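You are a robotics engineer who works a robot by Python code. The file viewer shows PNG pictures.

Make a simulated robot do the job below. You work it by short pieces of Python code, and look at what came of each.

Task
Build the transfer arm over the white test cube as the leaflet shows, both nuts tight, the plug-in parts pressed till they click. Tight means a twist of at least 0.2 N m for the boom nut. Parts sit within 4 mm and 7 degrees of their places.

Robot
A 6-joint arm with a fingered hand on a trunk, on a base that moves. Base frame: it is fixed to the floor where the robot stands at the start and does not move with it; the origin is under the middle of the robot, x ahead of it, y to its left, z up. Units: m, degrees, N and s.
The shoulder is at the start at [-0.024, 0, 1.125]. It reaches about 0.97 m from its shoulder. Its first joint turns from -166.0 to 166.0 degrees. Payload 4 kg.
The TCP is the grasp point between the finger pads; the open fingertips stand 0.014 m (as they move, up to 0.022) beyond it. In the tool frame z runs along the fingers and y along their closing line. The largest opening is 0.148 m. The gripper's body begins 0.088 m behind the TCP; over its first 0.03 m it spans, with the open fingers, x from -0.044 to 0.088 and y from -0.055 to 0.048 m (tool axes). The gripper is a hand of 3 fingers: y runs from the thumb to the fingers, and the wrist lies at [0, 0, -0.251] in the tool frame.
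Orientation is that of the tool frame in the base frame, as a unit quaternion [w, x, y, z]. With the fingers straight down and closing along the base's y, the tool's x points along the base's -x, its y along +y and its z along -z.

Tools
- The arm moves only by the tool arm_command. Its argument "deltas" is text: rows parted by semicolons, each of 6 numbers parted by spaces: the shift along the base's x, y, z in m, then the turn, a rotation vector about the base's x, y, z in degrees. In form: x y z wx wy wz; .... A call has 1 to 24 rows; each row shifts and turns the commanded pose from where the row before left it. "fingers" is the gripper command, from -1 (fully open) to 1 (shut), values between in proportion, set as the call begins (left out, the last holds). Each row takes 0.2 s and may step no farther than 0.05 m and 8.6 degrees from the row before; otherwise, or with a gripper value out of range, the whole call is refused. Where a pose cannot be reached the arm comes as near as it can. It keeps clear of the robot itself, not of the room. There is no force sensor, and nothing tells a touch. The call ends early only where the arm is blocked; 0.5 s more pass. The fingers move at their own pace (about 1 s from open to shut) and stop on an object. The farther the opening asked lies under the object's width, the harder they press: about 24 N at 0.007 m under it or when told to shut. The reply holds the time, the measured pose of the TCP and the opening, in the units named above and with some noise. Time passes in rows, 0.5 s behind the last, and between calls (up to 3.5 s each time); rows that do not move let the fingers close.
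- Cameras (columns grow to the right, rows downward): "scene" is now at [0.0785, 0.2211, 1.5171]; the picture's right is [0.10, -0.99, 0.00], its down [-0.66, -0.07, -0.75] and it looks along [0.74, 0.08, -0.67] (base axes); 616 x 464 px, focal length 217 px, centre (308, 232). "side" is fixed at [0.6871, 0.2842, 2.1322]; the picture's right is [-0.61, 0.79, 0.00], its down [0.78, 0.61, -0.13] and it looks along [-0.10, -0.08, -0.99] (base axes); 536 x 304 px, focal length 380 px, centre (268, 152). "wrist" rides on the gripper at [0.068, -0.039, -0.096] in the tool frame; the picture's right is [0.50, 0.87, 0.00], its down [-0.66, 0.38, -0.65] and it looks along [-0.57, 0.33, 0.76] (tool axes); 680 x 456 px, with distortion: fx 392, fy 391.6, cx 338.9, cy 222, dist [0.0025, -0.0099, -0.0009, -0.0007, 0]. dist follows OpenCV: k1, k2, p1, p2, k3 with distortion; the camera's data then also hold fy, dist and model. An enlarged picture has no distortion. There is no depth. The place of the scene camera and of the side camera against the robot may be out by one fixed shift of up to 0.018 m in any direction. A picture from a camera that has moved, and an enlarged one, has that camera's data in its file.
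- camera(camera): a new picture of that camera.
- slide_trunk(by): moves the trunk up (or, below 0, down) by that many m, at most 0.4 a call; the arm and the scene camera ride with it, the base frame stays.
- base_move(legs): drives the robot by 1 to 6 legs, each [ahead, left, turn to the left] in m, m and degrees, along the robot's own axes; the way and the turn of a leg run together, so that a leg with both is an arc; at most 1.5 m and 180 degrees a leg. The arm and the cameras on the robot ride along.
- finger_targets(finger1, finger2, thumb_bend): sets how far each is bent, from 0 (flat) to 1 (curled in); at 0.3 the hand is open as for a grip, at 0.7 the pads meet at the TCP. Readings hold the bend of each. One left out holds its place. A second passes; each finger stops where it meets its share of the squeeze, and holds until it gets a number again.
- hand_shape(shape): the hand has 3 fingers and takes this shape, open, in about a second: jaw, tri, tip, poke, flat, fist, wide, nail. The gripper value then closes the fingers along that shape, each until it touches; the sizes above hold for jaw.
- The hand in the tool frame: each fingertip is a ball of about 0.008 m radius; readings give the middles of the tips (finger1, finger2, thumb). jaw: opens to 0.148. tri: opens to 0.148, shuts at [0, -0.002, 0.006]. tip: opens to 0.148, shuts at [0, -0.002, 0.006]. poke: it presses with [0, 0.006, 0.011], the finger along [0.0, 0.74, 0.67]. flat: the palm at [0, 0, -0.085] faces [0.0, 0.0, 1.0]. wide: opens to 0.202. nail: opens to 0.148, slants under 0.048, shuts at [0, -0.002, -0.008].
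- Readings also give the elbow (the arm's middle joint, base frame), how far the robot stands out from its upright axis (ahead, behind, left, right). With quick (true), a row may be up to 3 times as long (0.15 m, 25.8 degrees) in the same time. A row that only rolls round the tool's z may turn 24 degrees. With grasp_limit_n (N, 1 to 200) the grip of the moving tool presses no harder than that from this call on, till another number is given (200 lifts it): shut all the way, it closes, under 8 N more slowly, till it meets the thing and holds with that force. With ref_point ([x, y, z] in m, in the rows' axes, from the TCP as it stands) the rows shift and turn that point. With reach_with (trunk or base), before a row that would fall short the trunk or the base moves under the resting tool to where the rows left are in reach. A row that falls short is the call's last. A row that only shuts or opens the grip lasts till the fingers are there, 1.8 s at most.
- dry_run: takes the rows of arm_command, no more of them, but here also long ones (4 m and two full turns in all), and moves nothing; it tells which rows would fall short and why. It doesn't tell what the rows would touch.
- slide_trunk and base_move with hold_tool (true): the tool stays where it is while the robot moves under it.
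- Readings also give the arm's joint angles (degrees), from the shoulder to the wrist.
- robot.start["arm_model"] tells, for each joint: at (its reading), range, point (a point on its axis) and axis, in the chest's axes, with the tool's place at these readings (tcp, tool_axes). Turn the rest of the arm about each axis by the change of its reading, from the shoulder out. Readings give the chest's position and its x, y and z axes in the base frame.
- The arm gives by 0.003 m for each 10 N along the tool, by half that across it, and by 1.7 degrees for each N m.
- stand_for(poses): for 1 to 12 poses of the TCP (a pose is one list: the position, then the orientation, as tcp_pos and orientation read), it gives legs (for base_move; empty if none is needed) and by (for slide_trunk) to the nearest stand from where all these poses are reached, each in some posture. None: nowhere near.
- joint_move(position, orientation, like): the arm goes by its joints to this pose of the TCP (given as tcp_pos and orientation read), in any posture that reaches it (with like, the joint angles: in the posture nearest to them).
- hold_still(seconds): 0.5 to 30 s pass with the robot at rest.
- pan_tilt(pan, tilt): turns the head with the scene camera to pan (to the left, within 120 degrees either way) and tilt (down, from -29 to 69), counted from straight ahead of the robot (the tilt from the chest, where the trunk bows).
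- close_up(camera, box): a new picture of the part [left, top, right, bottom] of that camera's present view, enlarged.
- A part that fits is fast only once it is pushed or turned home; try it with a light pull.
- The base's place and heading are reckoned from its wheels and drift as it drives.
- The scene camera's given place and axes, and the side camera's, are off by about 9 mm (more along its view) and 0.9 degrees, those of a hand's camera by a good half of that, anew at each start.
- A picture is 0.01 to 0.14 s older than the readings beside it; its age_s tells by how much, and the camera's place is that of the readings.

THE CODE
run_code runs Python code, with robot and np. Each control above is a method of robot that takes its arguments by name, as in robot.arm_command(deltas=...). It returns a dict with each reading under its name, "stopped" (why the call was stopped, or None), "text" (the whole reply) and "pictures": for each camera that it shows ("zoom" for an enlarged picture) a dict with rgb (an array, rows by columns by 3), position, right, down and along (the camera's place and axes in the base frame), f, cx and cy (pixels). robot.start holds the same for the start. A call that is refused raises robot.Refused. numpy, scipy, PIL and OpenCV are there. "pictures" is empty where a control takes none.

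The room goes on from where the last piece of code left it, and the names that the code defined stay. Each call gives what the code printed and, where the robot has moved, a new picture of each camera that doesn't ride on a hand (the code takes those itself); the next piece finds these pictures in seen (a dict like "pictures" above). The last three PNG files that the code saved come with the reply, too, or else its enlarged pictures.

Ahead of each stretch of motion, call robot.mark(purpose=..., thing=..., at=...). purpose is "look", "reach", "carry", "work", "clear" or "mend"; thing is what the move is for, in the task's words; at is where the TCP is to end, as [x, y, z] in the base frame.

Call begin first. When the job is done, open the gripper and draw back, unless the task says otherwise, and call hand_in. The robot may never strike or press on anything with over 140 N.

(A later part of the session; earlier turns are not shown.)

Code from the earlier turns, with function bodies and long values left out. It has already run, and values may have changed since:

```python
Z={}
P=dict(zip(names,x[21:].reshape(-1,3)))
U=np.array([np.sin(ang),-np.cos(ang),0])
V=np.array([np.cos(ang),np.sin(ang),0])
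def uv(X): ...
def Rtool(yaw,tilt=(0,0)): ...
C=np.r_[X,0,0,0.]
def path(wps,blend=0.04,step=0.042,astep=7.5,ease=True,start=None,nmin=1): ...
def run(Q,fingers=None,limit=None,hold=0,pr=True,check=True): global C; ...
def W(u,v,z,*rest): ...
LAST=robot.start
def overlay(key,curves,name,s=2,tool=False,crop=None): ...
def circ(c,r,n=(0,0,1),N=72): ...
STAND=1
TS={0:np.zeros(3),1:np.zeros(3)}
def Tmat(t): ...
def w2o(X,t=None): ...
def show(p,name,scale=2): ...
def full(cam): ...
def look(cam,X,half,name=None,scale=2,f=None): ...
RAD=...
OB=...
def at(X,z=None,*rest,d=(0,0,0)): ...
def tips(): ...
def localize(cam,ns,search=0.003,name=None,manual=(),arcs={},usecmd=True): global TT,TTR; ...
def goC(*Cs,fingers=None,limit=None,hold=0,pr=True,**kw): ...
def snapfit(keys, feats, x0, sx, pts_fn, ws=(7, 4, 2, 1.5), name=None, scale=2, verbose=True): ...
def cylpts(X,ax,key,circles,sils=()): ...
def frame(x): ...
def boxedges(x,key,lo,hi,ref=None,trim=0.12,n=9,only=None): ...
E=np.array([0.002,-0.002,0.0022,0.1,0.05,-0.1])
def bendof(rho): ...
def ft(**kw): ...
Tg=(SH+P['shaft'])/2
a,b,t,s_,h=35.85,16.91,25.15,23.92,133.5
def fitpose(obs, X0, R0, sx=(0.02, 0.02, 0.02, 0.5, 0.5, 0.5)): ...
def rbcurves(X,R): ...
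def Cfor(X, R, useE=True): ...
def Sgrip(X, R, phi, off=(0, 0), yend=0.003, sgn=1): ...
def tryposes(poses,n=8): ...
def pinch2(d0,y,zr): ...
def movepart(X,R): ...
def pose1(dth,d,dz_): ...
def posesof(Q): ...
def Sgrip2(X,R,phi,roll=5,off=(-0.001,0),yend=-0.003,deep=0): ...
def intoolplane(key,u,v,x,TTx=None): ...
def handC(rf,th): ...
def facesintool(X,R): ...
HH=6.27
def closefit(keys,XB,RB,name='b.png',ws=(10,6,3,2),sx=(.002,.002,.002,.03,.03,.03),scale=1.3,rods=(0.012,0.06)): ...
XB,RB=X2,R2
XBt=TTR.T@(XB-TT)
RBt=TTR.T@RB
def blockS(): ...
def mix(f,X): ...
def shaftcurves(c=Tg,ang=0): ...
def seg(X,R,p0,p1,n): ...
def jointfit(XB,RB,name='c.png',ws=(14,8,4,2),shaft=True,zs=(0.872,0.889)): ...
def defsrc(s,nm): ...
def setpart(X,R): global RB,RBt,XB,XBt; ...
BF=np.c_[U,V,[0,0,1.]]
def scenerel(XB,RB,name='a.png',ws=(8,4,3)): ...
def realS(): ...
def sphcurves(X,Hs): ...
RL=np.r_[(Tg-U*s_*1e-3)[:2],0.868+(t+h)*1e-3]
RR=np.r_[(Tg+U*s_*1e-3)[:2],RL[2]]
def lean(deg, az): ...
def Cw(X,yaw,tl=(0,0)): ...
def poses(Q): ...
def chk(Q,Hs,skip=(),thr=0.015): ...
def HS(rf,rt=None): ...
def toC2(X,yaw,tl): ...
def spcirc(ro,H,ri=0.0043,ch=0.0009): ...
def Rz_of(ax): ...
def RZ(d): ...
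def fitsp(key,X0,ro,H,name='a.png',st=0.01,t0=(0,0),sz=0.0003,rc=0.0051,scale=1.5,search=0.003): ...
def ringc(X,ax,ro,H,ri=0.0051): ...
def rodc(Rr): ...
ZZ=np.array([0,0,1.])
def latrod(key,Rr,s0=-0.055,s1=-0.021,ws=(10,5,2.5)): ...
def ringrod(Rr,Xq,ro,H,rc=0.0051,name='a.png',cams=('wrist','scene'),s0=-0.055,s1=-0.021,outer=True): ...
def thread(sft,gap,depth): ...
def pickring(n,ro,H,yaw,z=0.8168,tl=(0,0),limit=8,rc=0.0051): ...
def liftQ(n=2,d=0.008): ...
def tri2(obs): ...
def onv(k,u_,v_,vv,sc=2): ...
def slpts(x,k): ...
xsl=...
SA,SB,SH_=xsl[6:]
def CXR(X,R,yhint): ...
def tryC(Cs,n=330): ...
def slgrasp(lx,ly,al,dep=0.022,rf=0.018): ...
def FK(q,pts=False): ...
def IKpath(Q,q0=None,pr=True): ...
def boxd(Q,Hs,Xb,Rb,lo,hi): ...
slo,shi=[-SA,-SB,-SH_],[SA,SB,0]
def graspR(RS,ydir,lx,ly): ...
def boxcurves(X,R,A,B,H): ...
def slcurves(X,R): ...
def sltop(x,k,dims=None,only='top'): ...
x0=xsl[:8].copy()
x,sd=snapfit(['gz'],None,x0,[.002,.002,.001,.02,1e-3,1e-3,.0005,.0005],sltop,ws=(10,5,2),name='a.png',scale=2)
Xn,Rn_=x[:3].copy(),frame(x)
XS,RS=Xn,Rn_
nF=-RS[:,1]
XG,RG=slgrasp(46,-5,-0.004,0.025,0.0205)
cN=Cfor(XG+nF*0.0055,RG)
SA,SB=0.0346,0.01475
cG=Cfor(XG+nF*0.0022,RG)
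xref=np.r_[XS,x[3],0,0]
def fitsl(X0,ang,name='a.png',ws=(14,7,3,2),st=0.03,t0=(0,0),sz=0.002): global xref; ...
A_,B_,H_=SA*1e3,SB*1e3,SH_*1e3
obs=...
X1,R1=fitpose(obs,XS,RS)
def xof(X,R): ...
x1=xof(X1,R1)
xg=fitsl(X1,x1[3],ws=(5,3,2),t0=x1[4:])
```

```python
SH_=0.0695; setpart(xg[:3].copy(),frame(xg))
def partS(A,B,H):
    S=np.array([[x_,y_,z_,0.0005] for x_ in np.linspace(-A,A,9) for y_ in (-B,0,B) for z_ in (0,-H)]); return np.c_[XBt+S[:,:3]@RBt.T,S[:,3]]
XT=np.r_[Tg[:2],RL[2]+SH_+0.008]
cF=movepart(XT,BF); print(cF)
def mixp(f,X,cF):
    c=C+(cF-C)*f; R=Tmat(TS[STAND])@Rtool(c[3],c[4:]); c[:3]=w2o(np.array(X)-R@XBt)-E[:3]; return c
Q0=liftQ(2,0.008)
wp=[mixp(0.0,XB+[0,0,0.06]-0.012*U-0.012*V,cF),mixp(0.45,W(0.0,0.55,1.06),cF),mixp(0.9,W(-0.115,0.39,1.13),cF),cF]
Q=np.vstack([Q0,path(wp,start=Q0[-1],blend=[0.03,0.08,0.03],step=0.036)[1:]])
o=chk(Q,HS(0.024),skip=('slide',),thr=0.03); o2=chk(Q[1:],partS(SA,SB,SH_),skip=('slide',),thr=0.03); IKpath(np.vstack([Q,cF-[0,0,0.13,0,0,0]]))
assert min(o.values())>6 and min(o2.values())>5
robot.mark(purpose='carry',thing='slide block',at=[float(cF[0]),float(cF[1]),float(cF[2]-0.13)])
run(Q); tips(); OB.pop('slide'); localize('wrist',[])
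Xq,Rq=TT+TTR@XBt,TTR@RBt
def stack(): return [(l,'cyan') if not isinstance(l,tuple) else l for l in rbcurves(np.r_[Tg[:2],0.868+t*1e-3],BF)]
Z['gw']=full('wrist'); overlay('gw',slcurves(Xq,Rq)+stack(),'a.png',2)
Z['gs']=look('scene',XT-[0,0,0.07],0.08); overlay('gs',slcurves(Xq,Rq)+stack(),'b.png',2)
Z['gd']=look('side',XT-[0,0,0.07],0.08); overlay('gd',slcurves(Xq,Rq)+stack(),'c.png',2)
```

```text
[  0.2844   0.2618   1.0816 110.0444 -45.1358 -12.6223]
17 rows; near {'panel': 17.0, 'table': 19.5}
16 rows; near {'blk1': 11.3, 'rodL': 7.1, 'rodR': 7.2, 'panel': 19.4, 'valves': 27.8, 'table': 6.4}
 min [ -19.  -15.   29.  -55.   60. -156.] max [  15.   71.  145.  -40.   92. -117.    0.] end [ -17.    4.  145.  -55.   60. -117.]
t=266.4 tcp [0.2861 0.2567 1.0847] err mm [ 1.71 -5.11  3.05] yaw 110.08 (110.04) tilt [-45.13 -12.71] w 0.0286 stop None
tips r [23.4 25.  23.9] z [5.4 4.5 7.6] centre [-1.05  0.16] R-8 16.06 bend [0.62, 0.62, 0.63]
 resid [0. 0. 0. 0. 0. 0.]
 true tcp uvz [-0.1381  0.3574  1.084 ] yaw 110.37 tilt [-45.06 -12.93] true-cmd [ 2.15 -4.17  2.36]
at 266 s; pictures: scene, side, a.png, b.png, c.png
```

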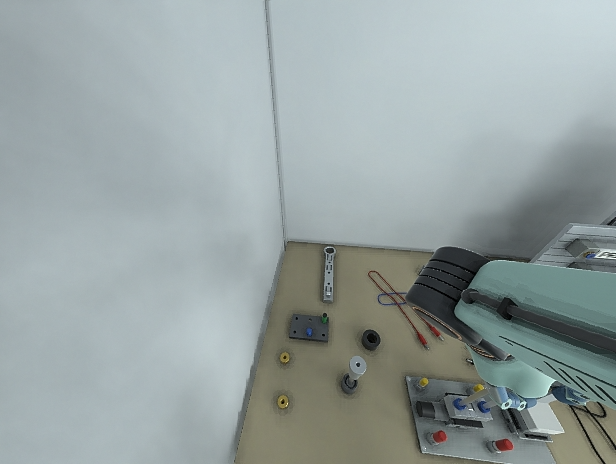

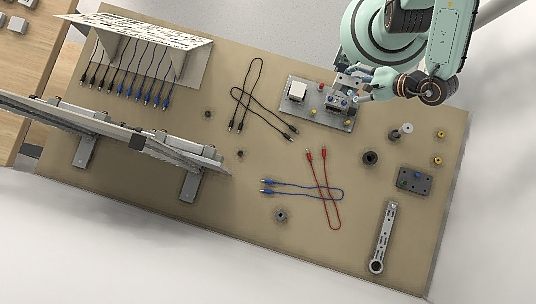

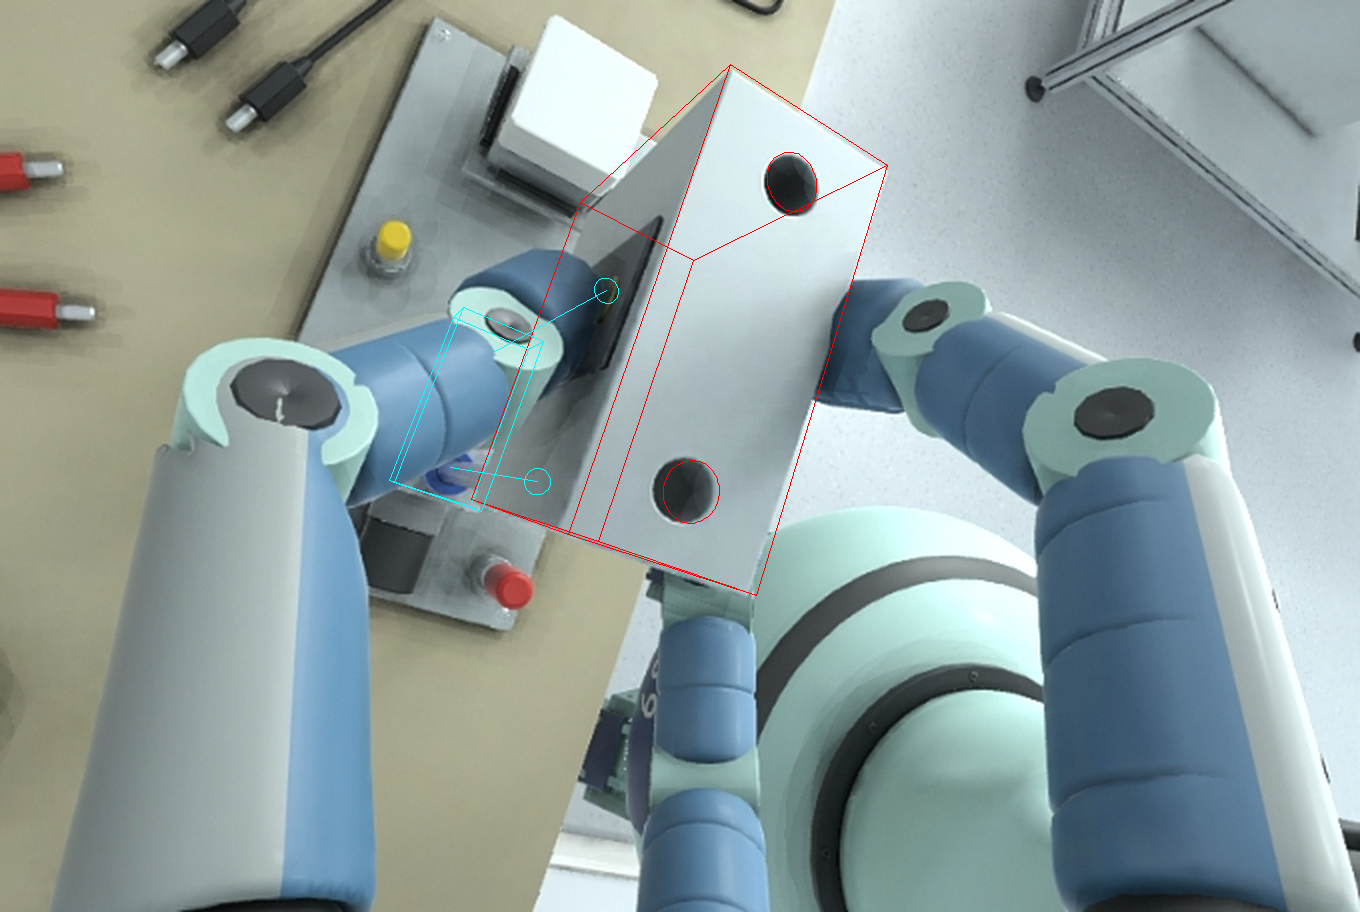

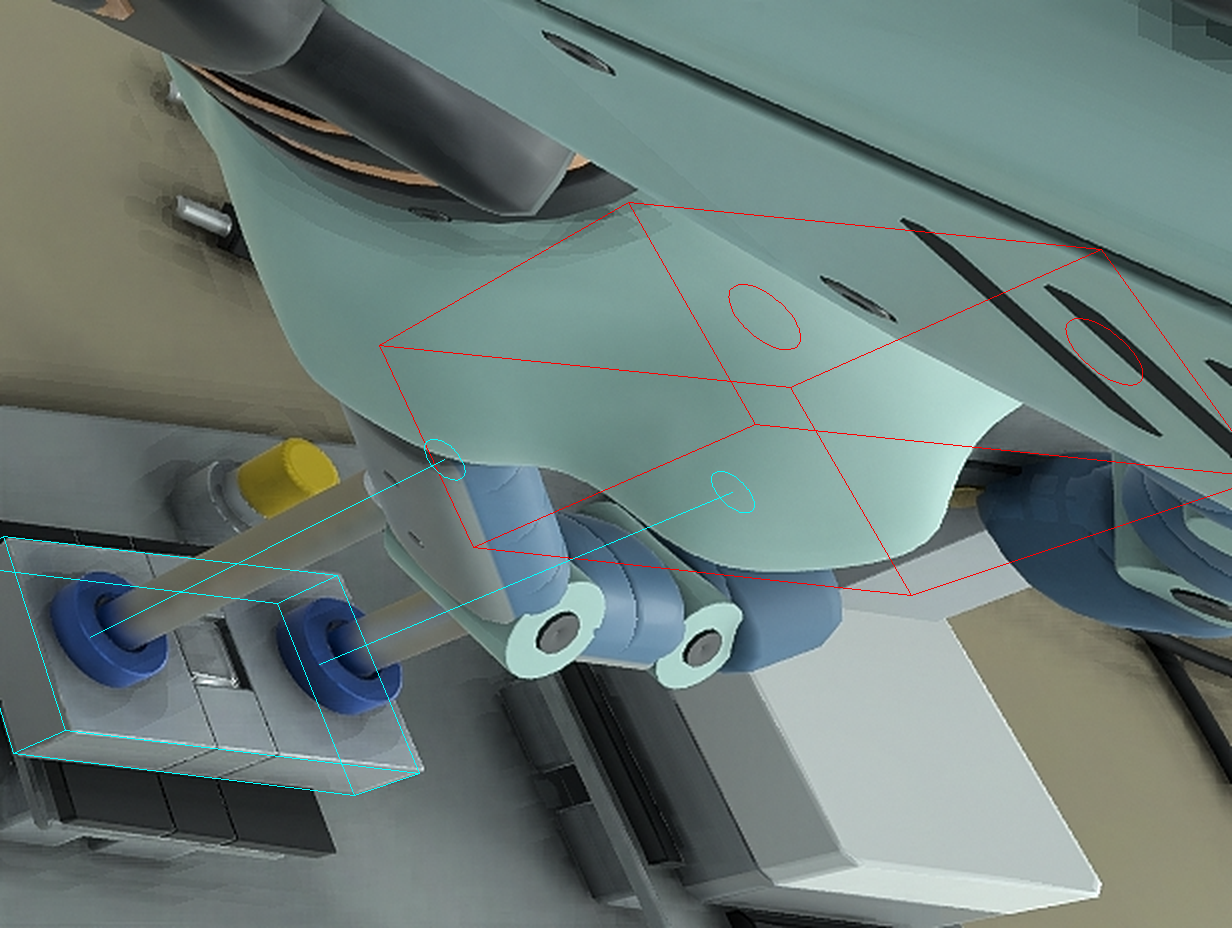

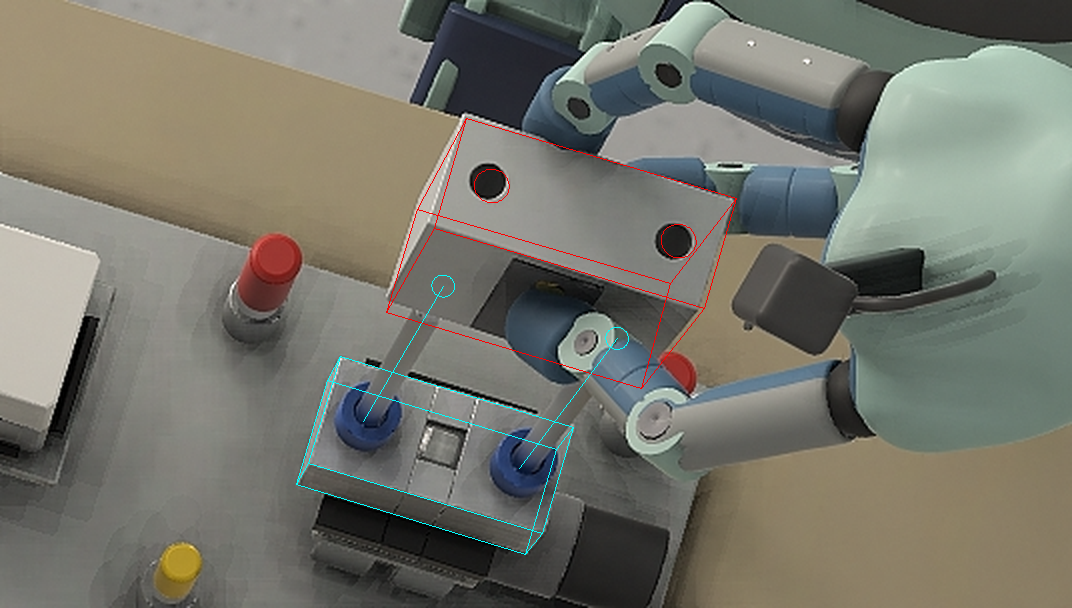

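```python
RAD['cBR']=[0.0036]; RAD['cBL']=[0.0036]
P['spL']=np.r_[RL[:2],0.868+t*1e-3+0.0118]; P['spR']=np.r_[RR[:2],P['spL'][2]]; RAD['spL']=RAD['spR']=[0.0089]
L,ims=localize('wrist',['yelBR','redFL','cFL','cBR'],name='l.png')
Xq,Rq=TT+TTR@XBt,TTR@RBt; x1=xof(Xq,Rq); print(uv(Xq),np.degrees(x1[3:]))
xg=fitsl(Xq,x1[3],ws=(10,6,3,2),t0=x1[4:]+[0,0.02]); facesintool(xg[:3],frame(xg))
def mouths(x):
    R=frame(x); 
    for s,Rr in ((-1,RL),(1,RR)): print(' mouth',s,np.round(uv(x[:3]+R@[s*0.02392,0,-SH_]-Rr)*1e3,2))
mouths(xg)
Z['gd']=look('side',XT-[0,0,0.1],0.07); overlay('gd',slcurves(xg[:3],frame(xg))+stack(),'b.png',2.5)
```

```text
yelBR [-0.12  0.39] r [5.26]
  redFL [-0.71 -0.22] r [6.38]
  cFL [-1.04  0.96] r [3.64]
  cBR [-1.63  0.74] r [3.72]
 resid [ 0.3 -0.  -0.5  1.4  2.6  0.9 -1.6  3.1 -2.5 -0.8  2.5  0.3  1.5 -1.4]
 true tcp uvz [-0.1376  0.357   1.0846] yaw 110.42 tilt [-45.36 -12.87] true-cmd [ 1.94 -4.78  2.99]
[-0.1297  0.3614  1.1057] [ 0.2676 -0.3613 -0.0979]
 snap n [133] median px 0.48
top uvz [-0.1299  0.3619  1.1053] ang -1.63 lean [0.1  1.47] sd [0.1  0.12 0.21] [0.2  0.26 0.2 ]
tips in block [[7.8, -20.7, -11.7], [-17.5, -20.8, -37.7], [-2.1, 19.0, -27.1]] wrist dir [-0.733  0.025  0.68 ]
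 mouth -1 [ 2.24 -1.67  9.23]
 mouth 1 [ 2.22 -3.03  9.18]
at 266 s; pictures: l.png, a.png, b.png
```

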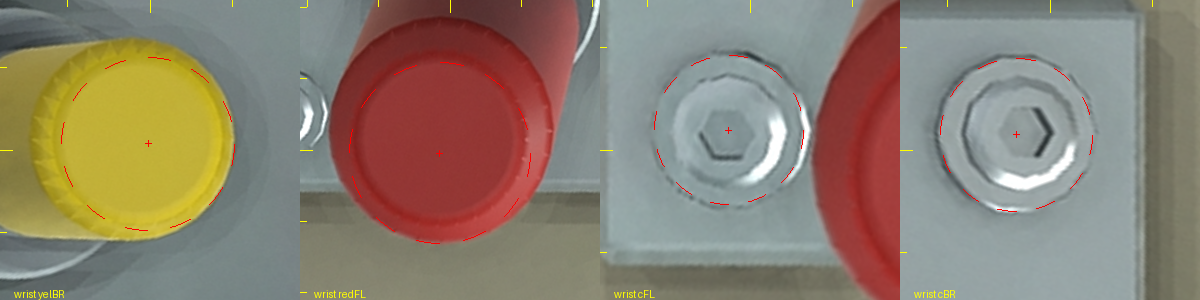

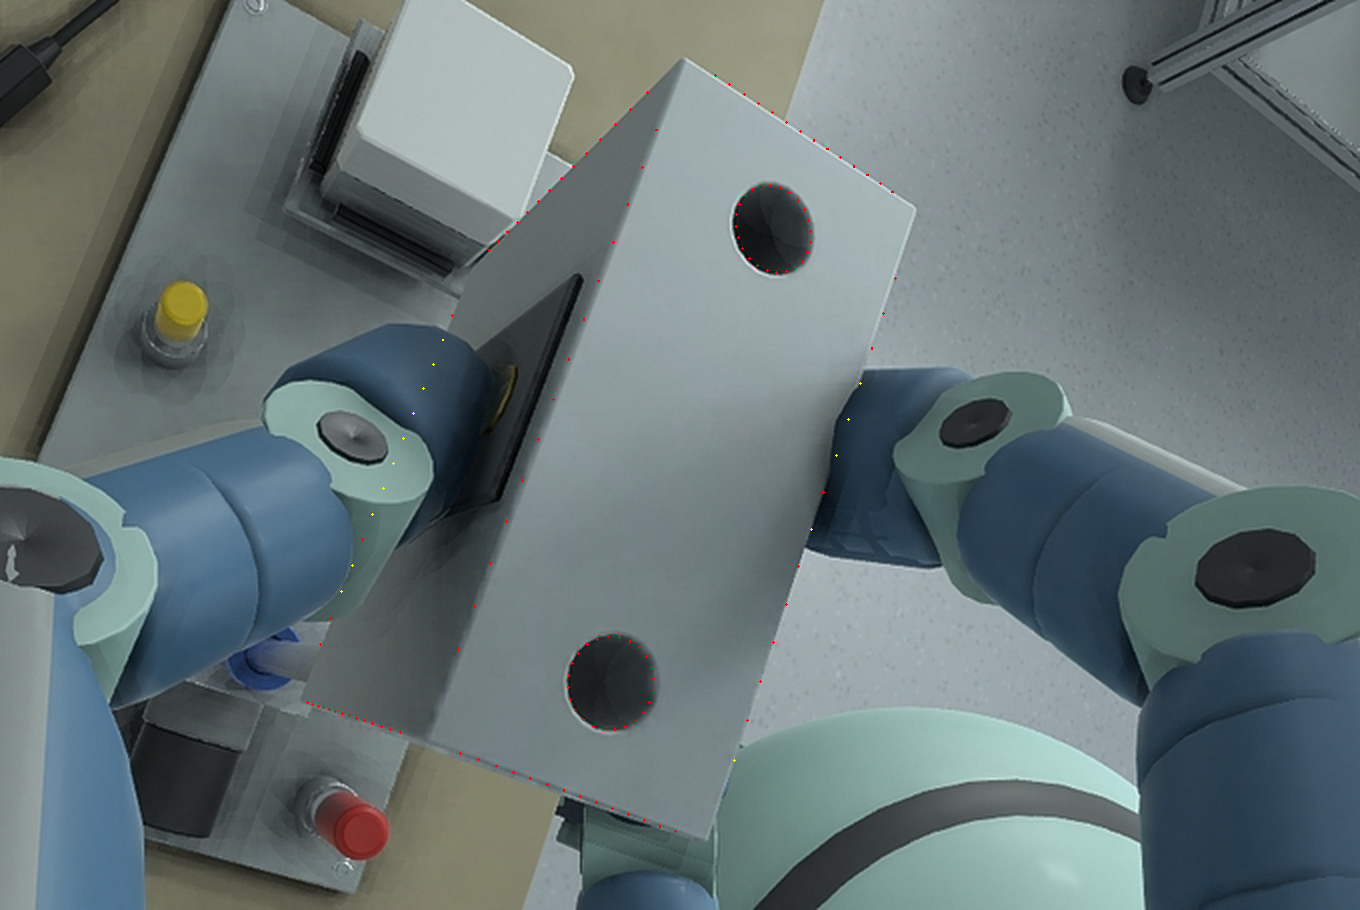

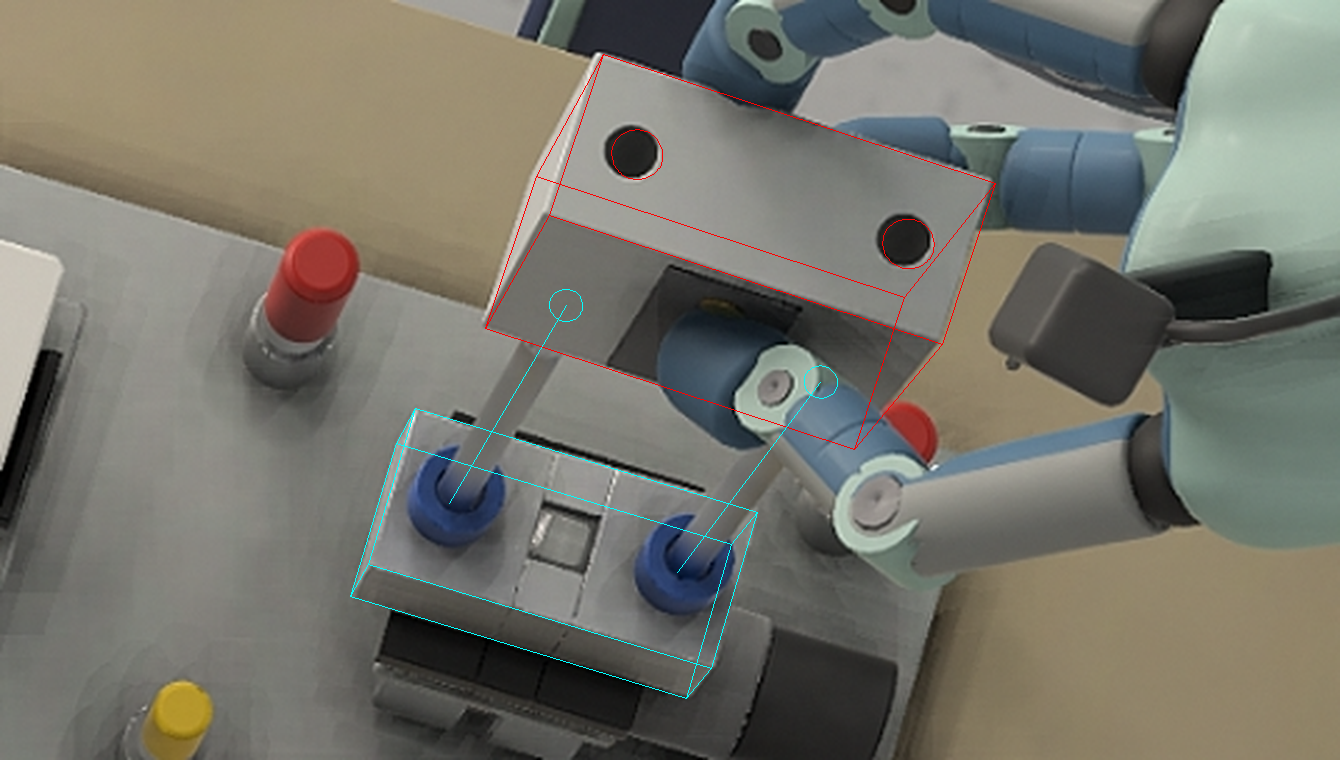

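```python
def siderel(X,R,name='b.png'):
    Z['gd']=look('side',X-[0,0,0.1],0.065); Z['gd']['_m']=np.zeros(Z['gd']['rgb'].shape[:2],np.uint8); X0=np.r_[Tg[:2],0.868+t*1e-3]; A_,B_,H_=SA*1e3,SB*1e3,SH_*1e3
    def pts(x,k):
        Xb=X+x[0]*U+x[1]*V; Xs_=X0+x[2]*U+x[3]*V; L=[]
        for p0,p1,n in [((-30,B_,0),(30,B_,0),12),((20,-B_,0),(32,-B_,0),4),((-A_,-12,0),(-A_,12,0),8),((A_,B_,-5),(A_,B_,-65),10),((-A_,B_,-5),(-A_,B_,-40),6),((14,B_,-H_),(32,B_,-H_),6),((A_,-B_,-5),(A_,-B_,-60),6)]: L.append(seg(Xb,R,p0,p1,n))
        L+=[circ(Xb+R[:,0]*s*0.02392,0.0045,R[:,2])[::3] for s in (-1,1)]
        for p0,p1,n in [((-33,b,0),(33,b,0),12),((-33,b,-t),(33,b,-t),12),((-a,0,0),(-a,15,0),5),((a,-14,-t),(a,14,-t),8),((HH,7,0),(HH,15,0),4),((-HH,7,0),(-HH,15,0),4),((-15,-b,0),(15,-b,0),6)]: L.append(seg(Xs_,BF,p0,p1,n))
        for s in (-1,1): L+=cylpts(Xs_+U*s*0.02392+[0,0,0.0118],ZZ,k,[(-0.0118,0.009,-70,70),(0,0.009,80,140),(0,0.009,220,280)],[(0.03,0.07,0.004)] if s>0 else [])
        return L
    x,sd=snapfit(['gd'],None,np.zeros(4),[.001]*4,pts,ws=(6,4,2.5),name=name,scale=2.5); print('side: block',np.round(x[:2]*1e3,2),'stack',np.round(x[2:]*1e3,2),'rel',np.round((x[:2]-x[2:])*1e3,2)); return x[:2]-x[2:]
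d0=siderel(xg[:3],frame(xg))
setpart(xg[:3]+0.5*(d0[0]*U+d0[1]*V),frame(xg))
c1=movepart(np.r_[Tg[:2],RL[2]+SH_+0.003],BF); print(c1-C)
goC(c1,step=0.005); tips()
L,ims=localize('wrist',['yelBR','redFL','cFL'])
Xq,Rq=TT+TTR@XBt,TTR@RBt; x1=xof(Xq,Rq)
xg=fitsl(Xq,x1[3],ws=(8,5,3,2),t0=x1[4:]); mouths(xg); d1=siderel(xg[:3],frame(xg),'c.png')
```

```text
snap n [245] median px 0.36
side: block [ 1.16 -0.3 ] stack [-0.2  -0.13] rel [ 1.36 -0.17]
[-0.0001  0.003  -0.0063  0.9916  0.7314 -2.3536]
t=267.4 tcp [0.2848 0.2626 1.0771] err mm [ 0.52 -2.25  1.79] yaw 111.19 (111.04) tilt [-44.54 -14.89] w 0.0285 stop None
tips r [23.4 25.  23.9] z [5.4 4.5 7.6] centre [-1.05  0.16] R-8 16.06 bend [0.62, 0.62, 0.63]
  yelBR [-1.73 -0.56] r [5.26]
  redFL [-2.87 -1.34] r [6.38]
  cFL [-2.95 -0.18] r [3.64]
 resid [-0.1 -1.2  2.2  1.2  1.3 -0.8 -0.2  0.9 -2.  -2.   2.5  0.2]
 true tcp uvz [-0.1413  0.3583  1.0756] yaw 111.64 tilt [-44.57 -15.18] true-cmd [ 2.   -3.82  0.31]
 snap n [161] median px 0.46
top uvz [-0.134   0.3631  1.0965] ang 0.23 lean [-0.36  0.27] sd [0.08 0.09 0.15] [0.15 0.13 0.19]
 mouth -1 [-1.35  0.15  0.23]
 mouth 1 [-1.35  0.35  0.53]
 snap n [245] median px 0.33
side: block [ 0.48 -0.  ] stack [-0.41 -0.2 ] rel [0.89 0.2 ]
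at 267 s; pictures: scene, side, b.png, a.png, c.png
```

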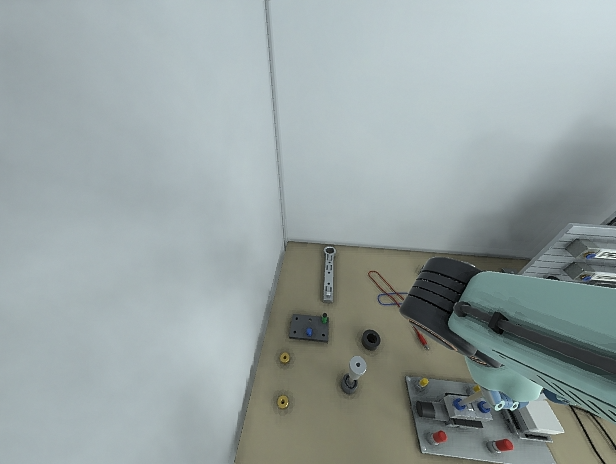

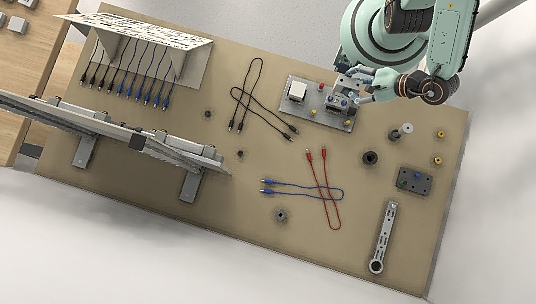

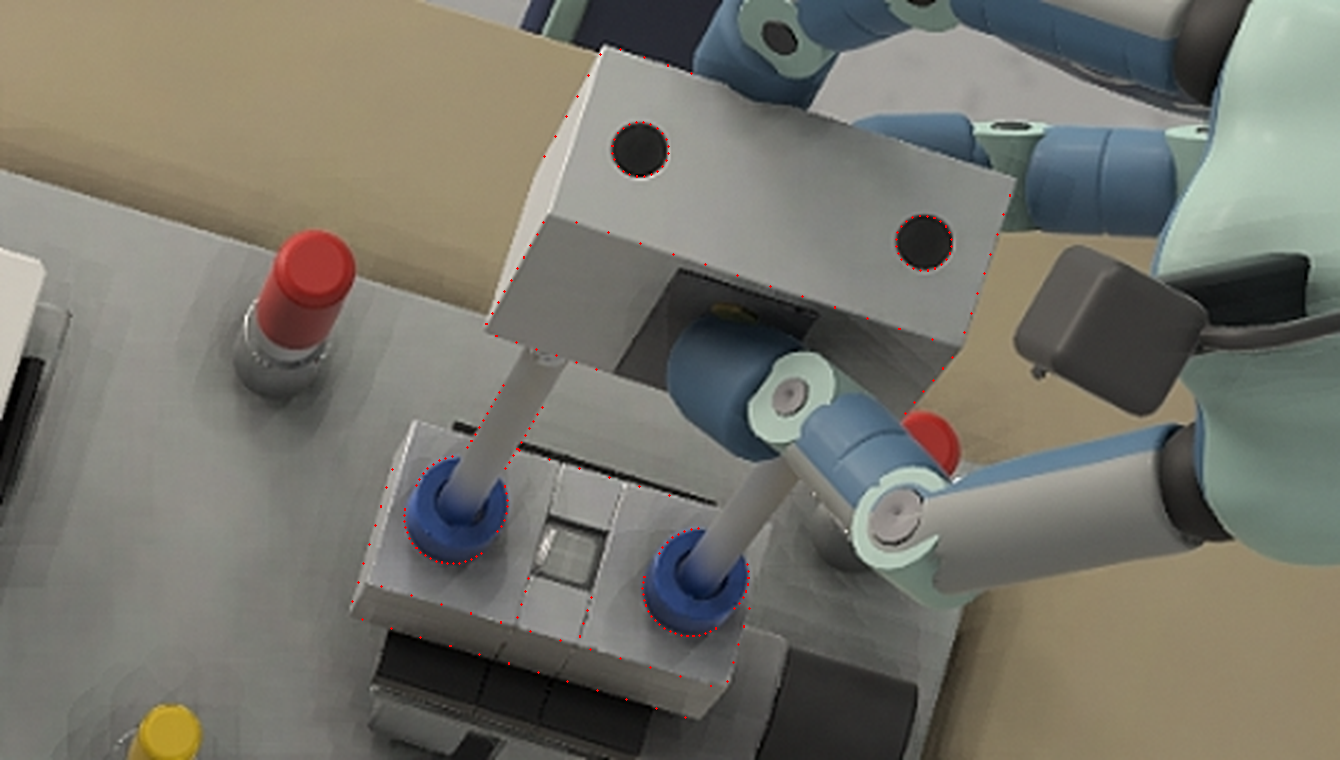

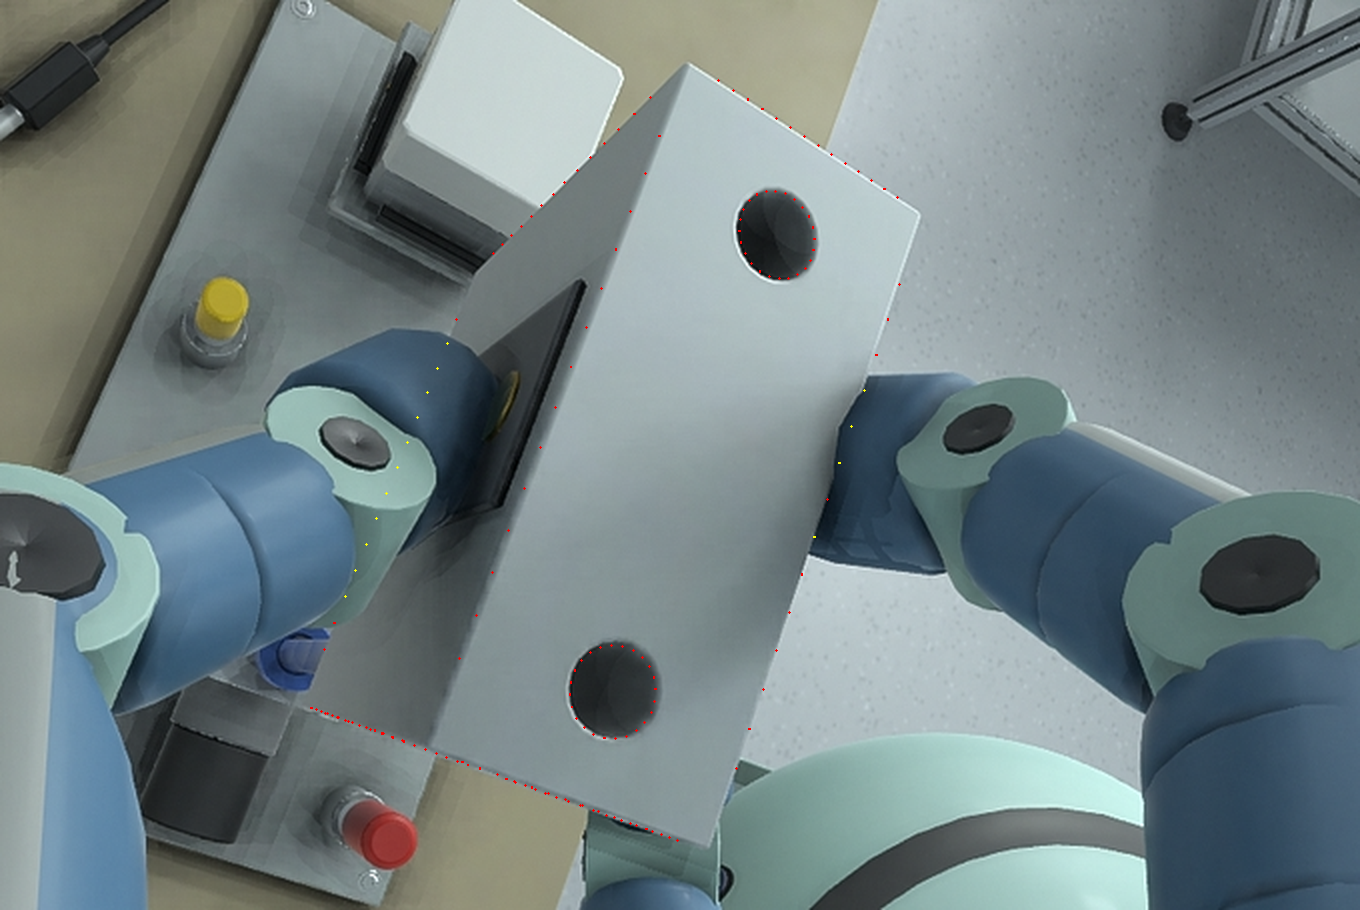

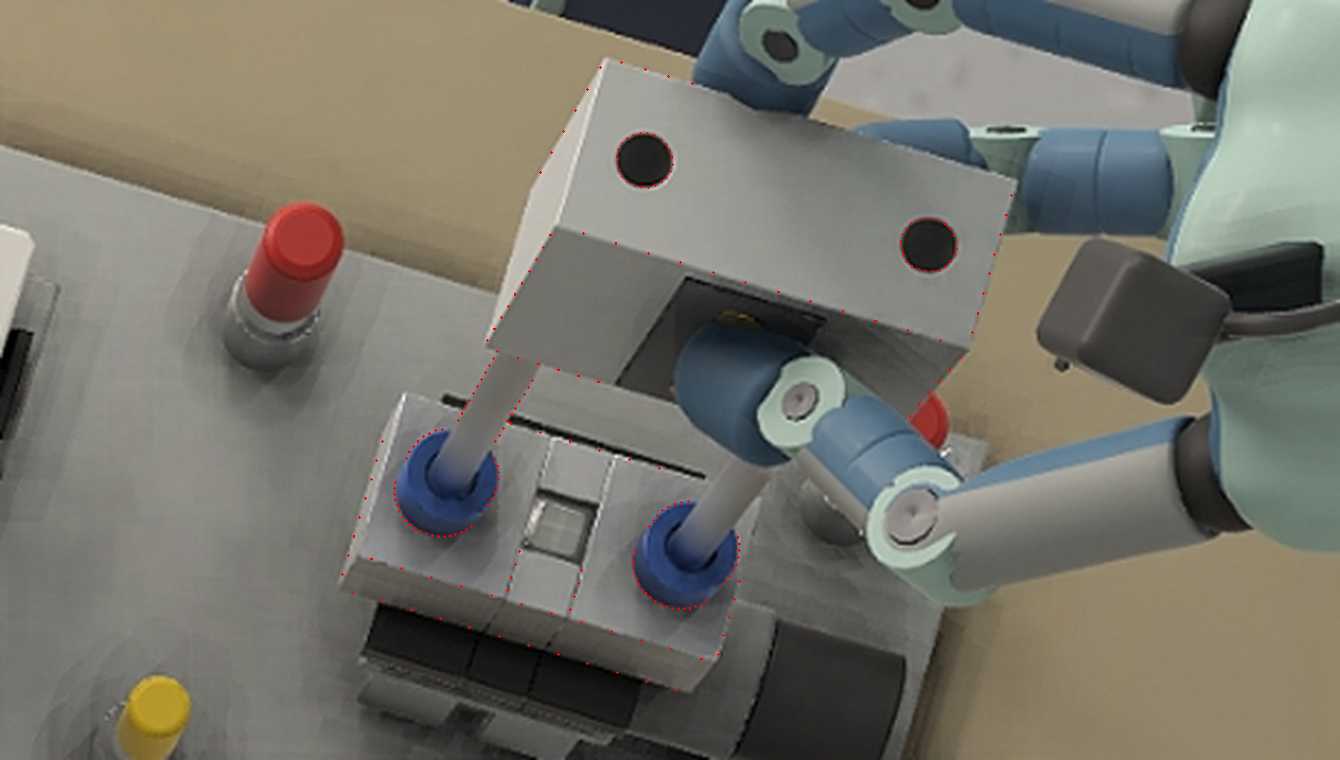

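```python
setpart(xg[:3]+0.65*(d1[0]*U+d1[1]*V)+[0,0,0.001],frame(xg)); XBt0=TTR.T@(xg[:3]-TT); RBt0=RBt.copy()
c1=movepart(np.r_[Tg[:2],RL[2]+SH_+0.0015],BF); print(c1-C)
run(np.array([C,c1]+[c1-[0,0,d,0,0,0] for d in (0.002,0.004,0.0065,0.009)])); tips()
def inhand(name='a.png'):
    localize('wrist',[]); Xq,Rq=TT+TTR@XBt0,TTR@RBt0; x1=xof(Xq,Rq)
    xg=fitsl(Xq,x1[3],ws=(14,7,3,2),t0=x1[4:],name=name); print('moved in hand uvz mm',np.round(uv(xg[:3]-Xq)*1e3,2),'deg',np.round(np.degrees(xg[3:]-x1[3:]),2)); mouths(xg); return xg
xg=inhand()
```

```text
[-0.0002 -0.0012  0.0001 -0.3404  0.3505  0.1063]
t=268.7 tcp [0.2865 0.26   1.0672] err mm [ 2.38 -3.65  0.77] yaw 111.00 (110.70) tilt [-44.03 -14.99] w 0.0285 stop None
tips r [23.4 25.  23.9] z [5.4 4.5 7.6] centre [-1.05  0.16] R-8 16.06 bend [0.62, 0.62, 0.63]
 resid [ 0. -0.  0.  0.  0.  0.]
 true tcp uvz [-0.1413  0.3588  1.0676] yaw 111.28 tilt [-43.95 -15.21] true-cmd [ 2.63 -2.53  1.13]
 snap n [158] median px 0.45
top uvz [-0.1338  0.3634  1.0885] ang -0.07 lean [ 0.2  -0.22] sd [0.08 0.08 0.15] [0.16 0.13 0.2 ]
moved in hand uvz mm [-0.02  0.04  0.04] deg [-0.14 -0.01 -0.01]
 mouth -1 [-1.77  1.19 -7.56]
 mouth 1 [-1.77  1.13 -7.73]
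at 269 s; pictures: scene, side, a.png
```

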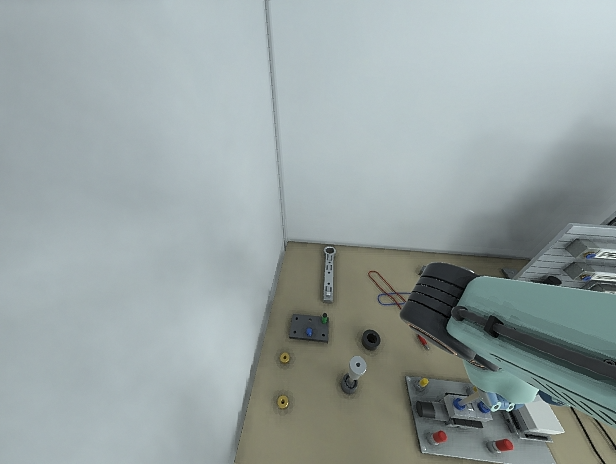

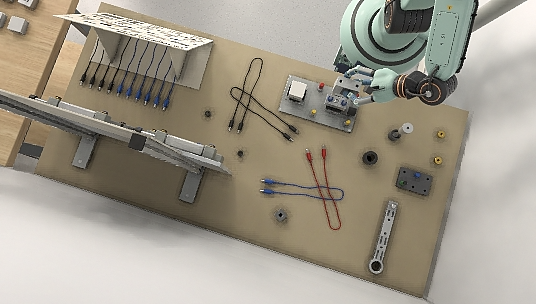

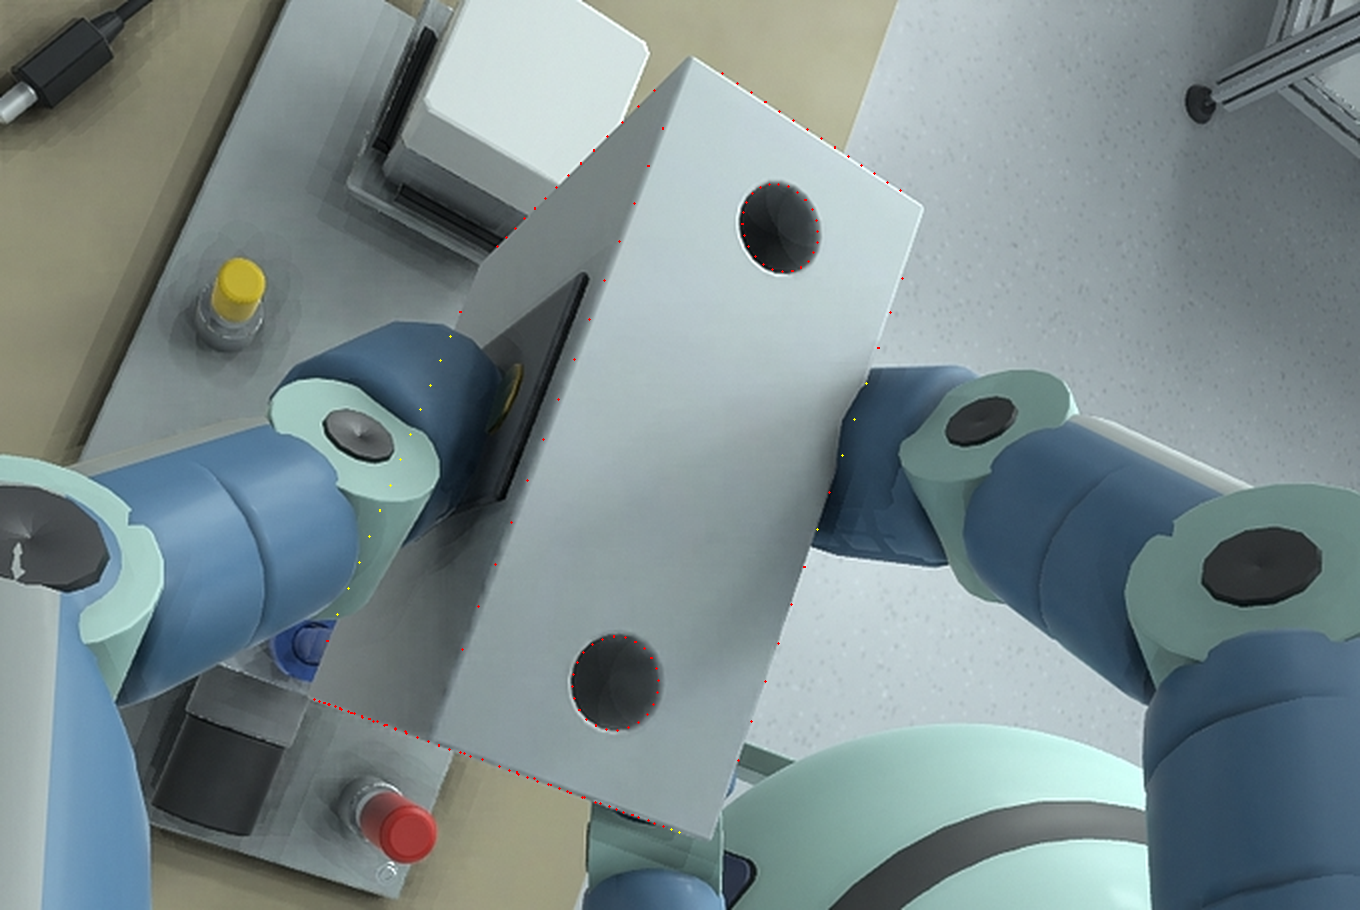

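```python
zs=0.868+t*1e-3+0.0118+SH_; d=xg[2]-zs-0.0005; print(d)
c1=C.copy(); c1[2]-=d
Q=path([c1],step=0.014); chk(Q,HS(0.024),thr=0.02)
run(Q); tips(); xg=inhand(); print(LAST['joint angles'],xg[2]-zs)
Z['gd']=look('side',at(Tg,0.96),0.08,'b.png',2)
```

```text
0.11355336958586232
10 rows; near {'rodL': 4.6, 'rodR': 9.4}
t=271.2 tcp [0.285  0.2623 0.9534] err mm [ 0.87 -1.39  0.55] yaw 110.94 (110.70) tilt [-44.01 -15.06] w 0.0314 stop None
tips r [27.6 21.2 21.4] z [4.2 5.9 5.6] centre [3.79 2.1 ] R-8 15.63 bend [0.6, 0.63, 0.63]
 resid [0. 0. 0. 0. 0. 0.]
 true tcp uvz [-0.1425  0.3588  0.954 ] yaw 111.23 tilt [-43.93 -15.28] true-cmd [ 2.2  -1.37  1.11]
 snap n [73] median px 0.54
top uvz [-0.1346  0.3626  0.9741] ang 0.29 lean [0.1  1.38] sd [0.12 0.19 0.34] [0.23 0.19 0.25]
moved in hand uvz mm [ 0.39 -0.75 -0.78] deg [ 0.22 -0.09  1.7 ]
 mouth -1 [  -2.47   -1.72 -121.97]
 mouth 1 [  -2.47   -1.48 -122.06]
[-18.1, 2.6, 0.0, 146.0, -57.1, 59.2, -115.4] -0.00033629440677063194
at 271 s; pictures: scene, side, a.png, b.png
```

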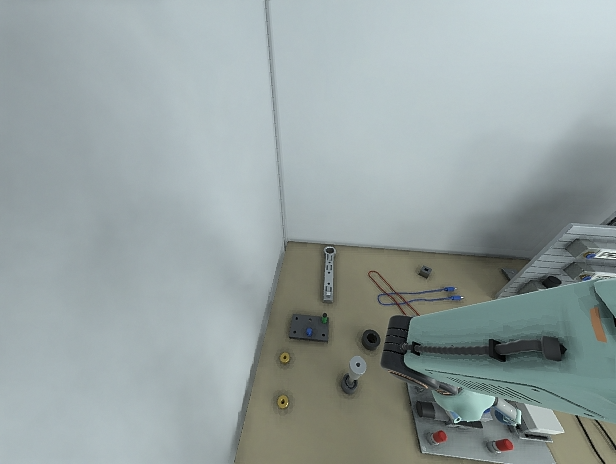

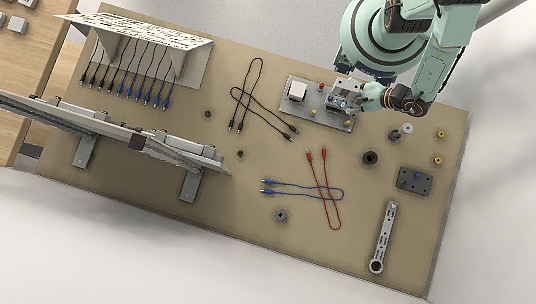

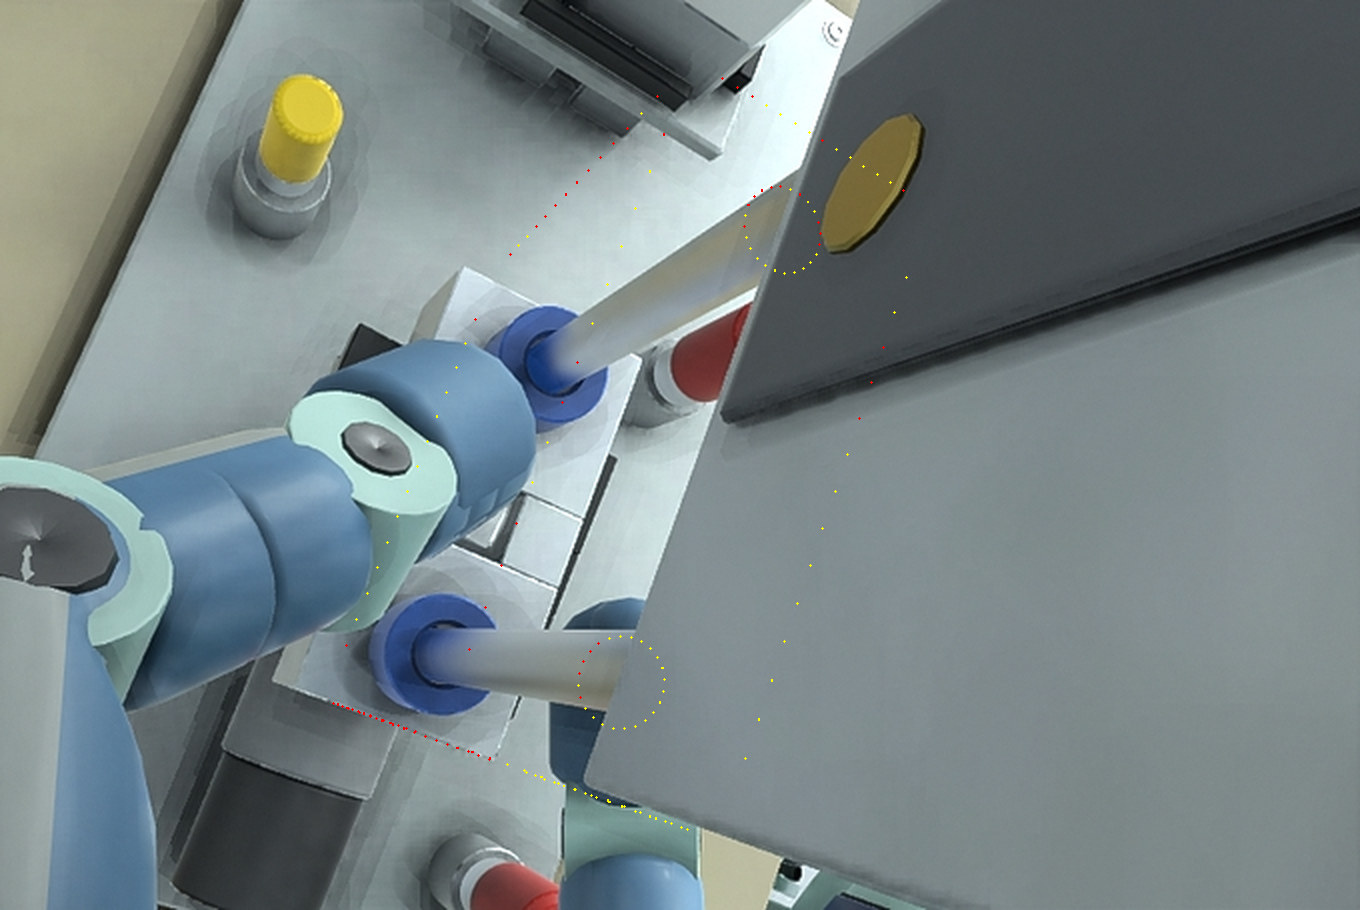

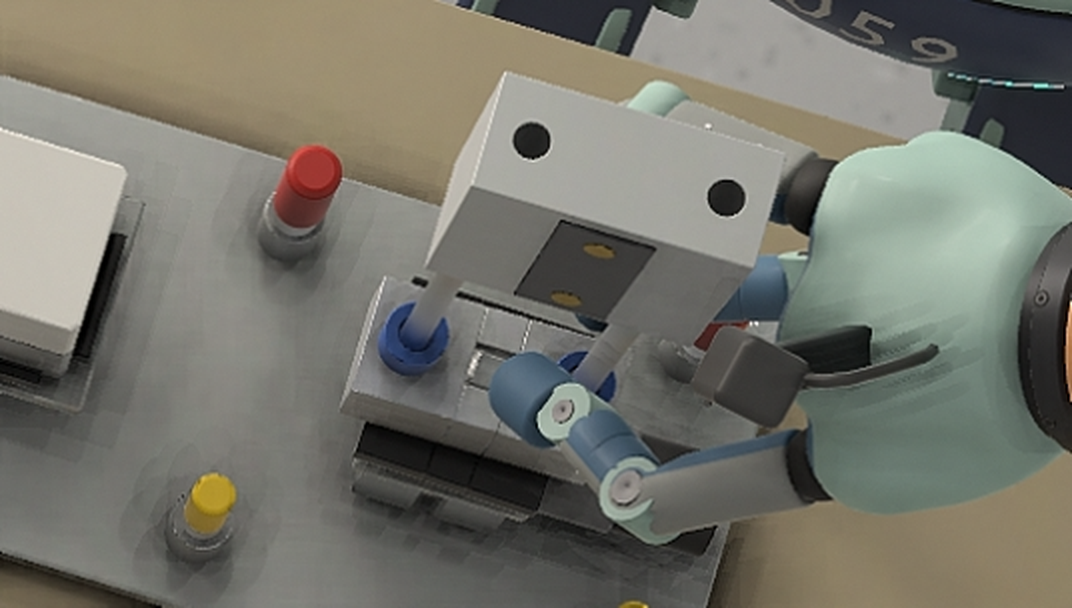

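```python
Z['gw']=full('wrist'); show('gw','a.png',2); print(LAST['text'])
obs=[('gd',506,73,2,(A_,-B_,0)),('gd',785,153,2,(-A_,-B_,0)),('gd',750,268,2,(-A_,B_,0)),('gd',471,186,2,(A_,B_,0)),('gd',532,141,2,(23.92,0,0)),('gd',726,198,2,(-23.92,0,0)),('gd',426,266,2,(A_,B_,-SH_*1e3)),('gz',585,778,2,(-A_,B_,-SH_*1e3)),('gz',800,170,2,(-A_,B_,-SH_*1e3),(A_,B_,-SH_*1e3)),('gz',940,905,2,(-A_,B_,-SH_*1e3),(-A_,B_,0))]
X1,R1=fitpose(obs,np.r_[Tg[:2],1.07],BF,sx=(.002,.002,.03,.05,.05,.05)); x1=xof(X1,R1); print(uv(X1),np.degrees(x1[3:])); mouths(x1)
print(boxd(np.array([C,C]),HS(0.027,0.021),X1,R1,slo,shi))
Z['gs']=look('scene',at(Tg,1.0),0.1); overlay('gs',slcurves(X1,R1),'b.png',2); overlay('gd',slcurves(X1,R1)+stack(),'c.png',2)
```

```text
clock: 271.2
tcp_pos: [0.2873, 0.2635, 0.9545]
orientation: [0.235, 0.757, -0.52, 0.318]
width: 0.0314
shape: fingers
bend: [0.6, 0.63, 0.63]
fingertips: [[0.0177, 0.0212, 0.0042], [-0.0181, 0.011, 0.0059], [0.0013, -0.0214, 0.0056]]
joint angles: [-18.1, 2.6, 0.0, 146.0, -57.1, 59.2, -115.4]
elbow: [0.1069, 0.3177, 1.4318]
joints allow a turn about the tool's z of: [280.0, -50.0]
trunk travel left (down, up): [-0.225, 0.092]
robot x, y, heading: [0.0358, 0.2746, 20.4]
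stands out: [0.293, 0.302, 0.33, 0.26]
chest position: [-0.0213, 0.2528, 1.0784]
chest axes: [[0.9246, 0.3416, -0.1684], [-0.3465, 0.938, 0.0], [0.158, 0.0583, 0.9857]]
head pan, tilt: [6.0, 41.8]
 resid [ 0.2 -0.2 -0.2  0.   0.7  0.   0.9  0.4  0.3  0.4 -0.3 -0.   0.5 -0.7 -0.1  0.4 -0.4 -1.3]
[-0.1338  0.3598  1.0681] [ 0.5745 -0.1149  1.1563]
 mouth -1 [ -1.4   -4.37 -28.1 ]
 mouth 1 [ -1.4   -3.89 -28.01]
[-5.3 47.2 28.9  7.9]
at 271 s; pictures: a.png, b.png, c.png
```

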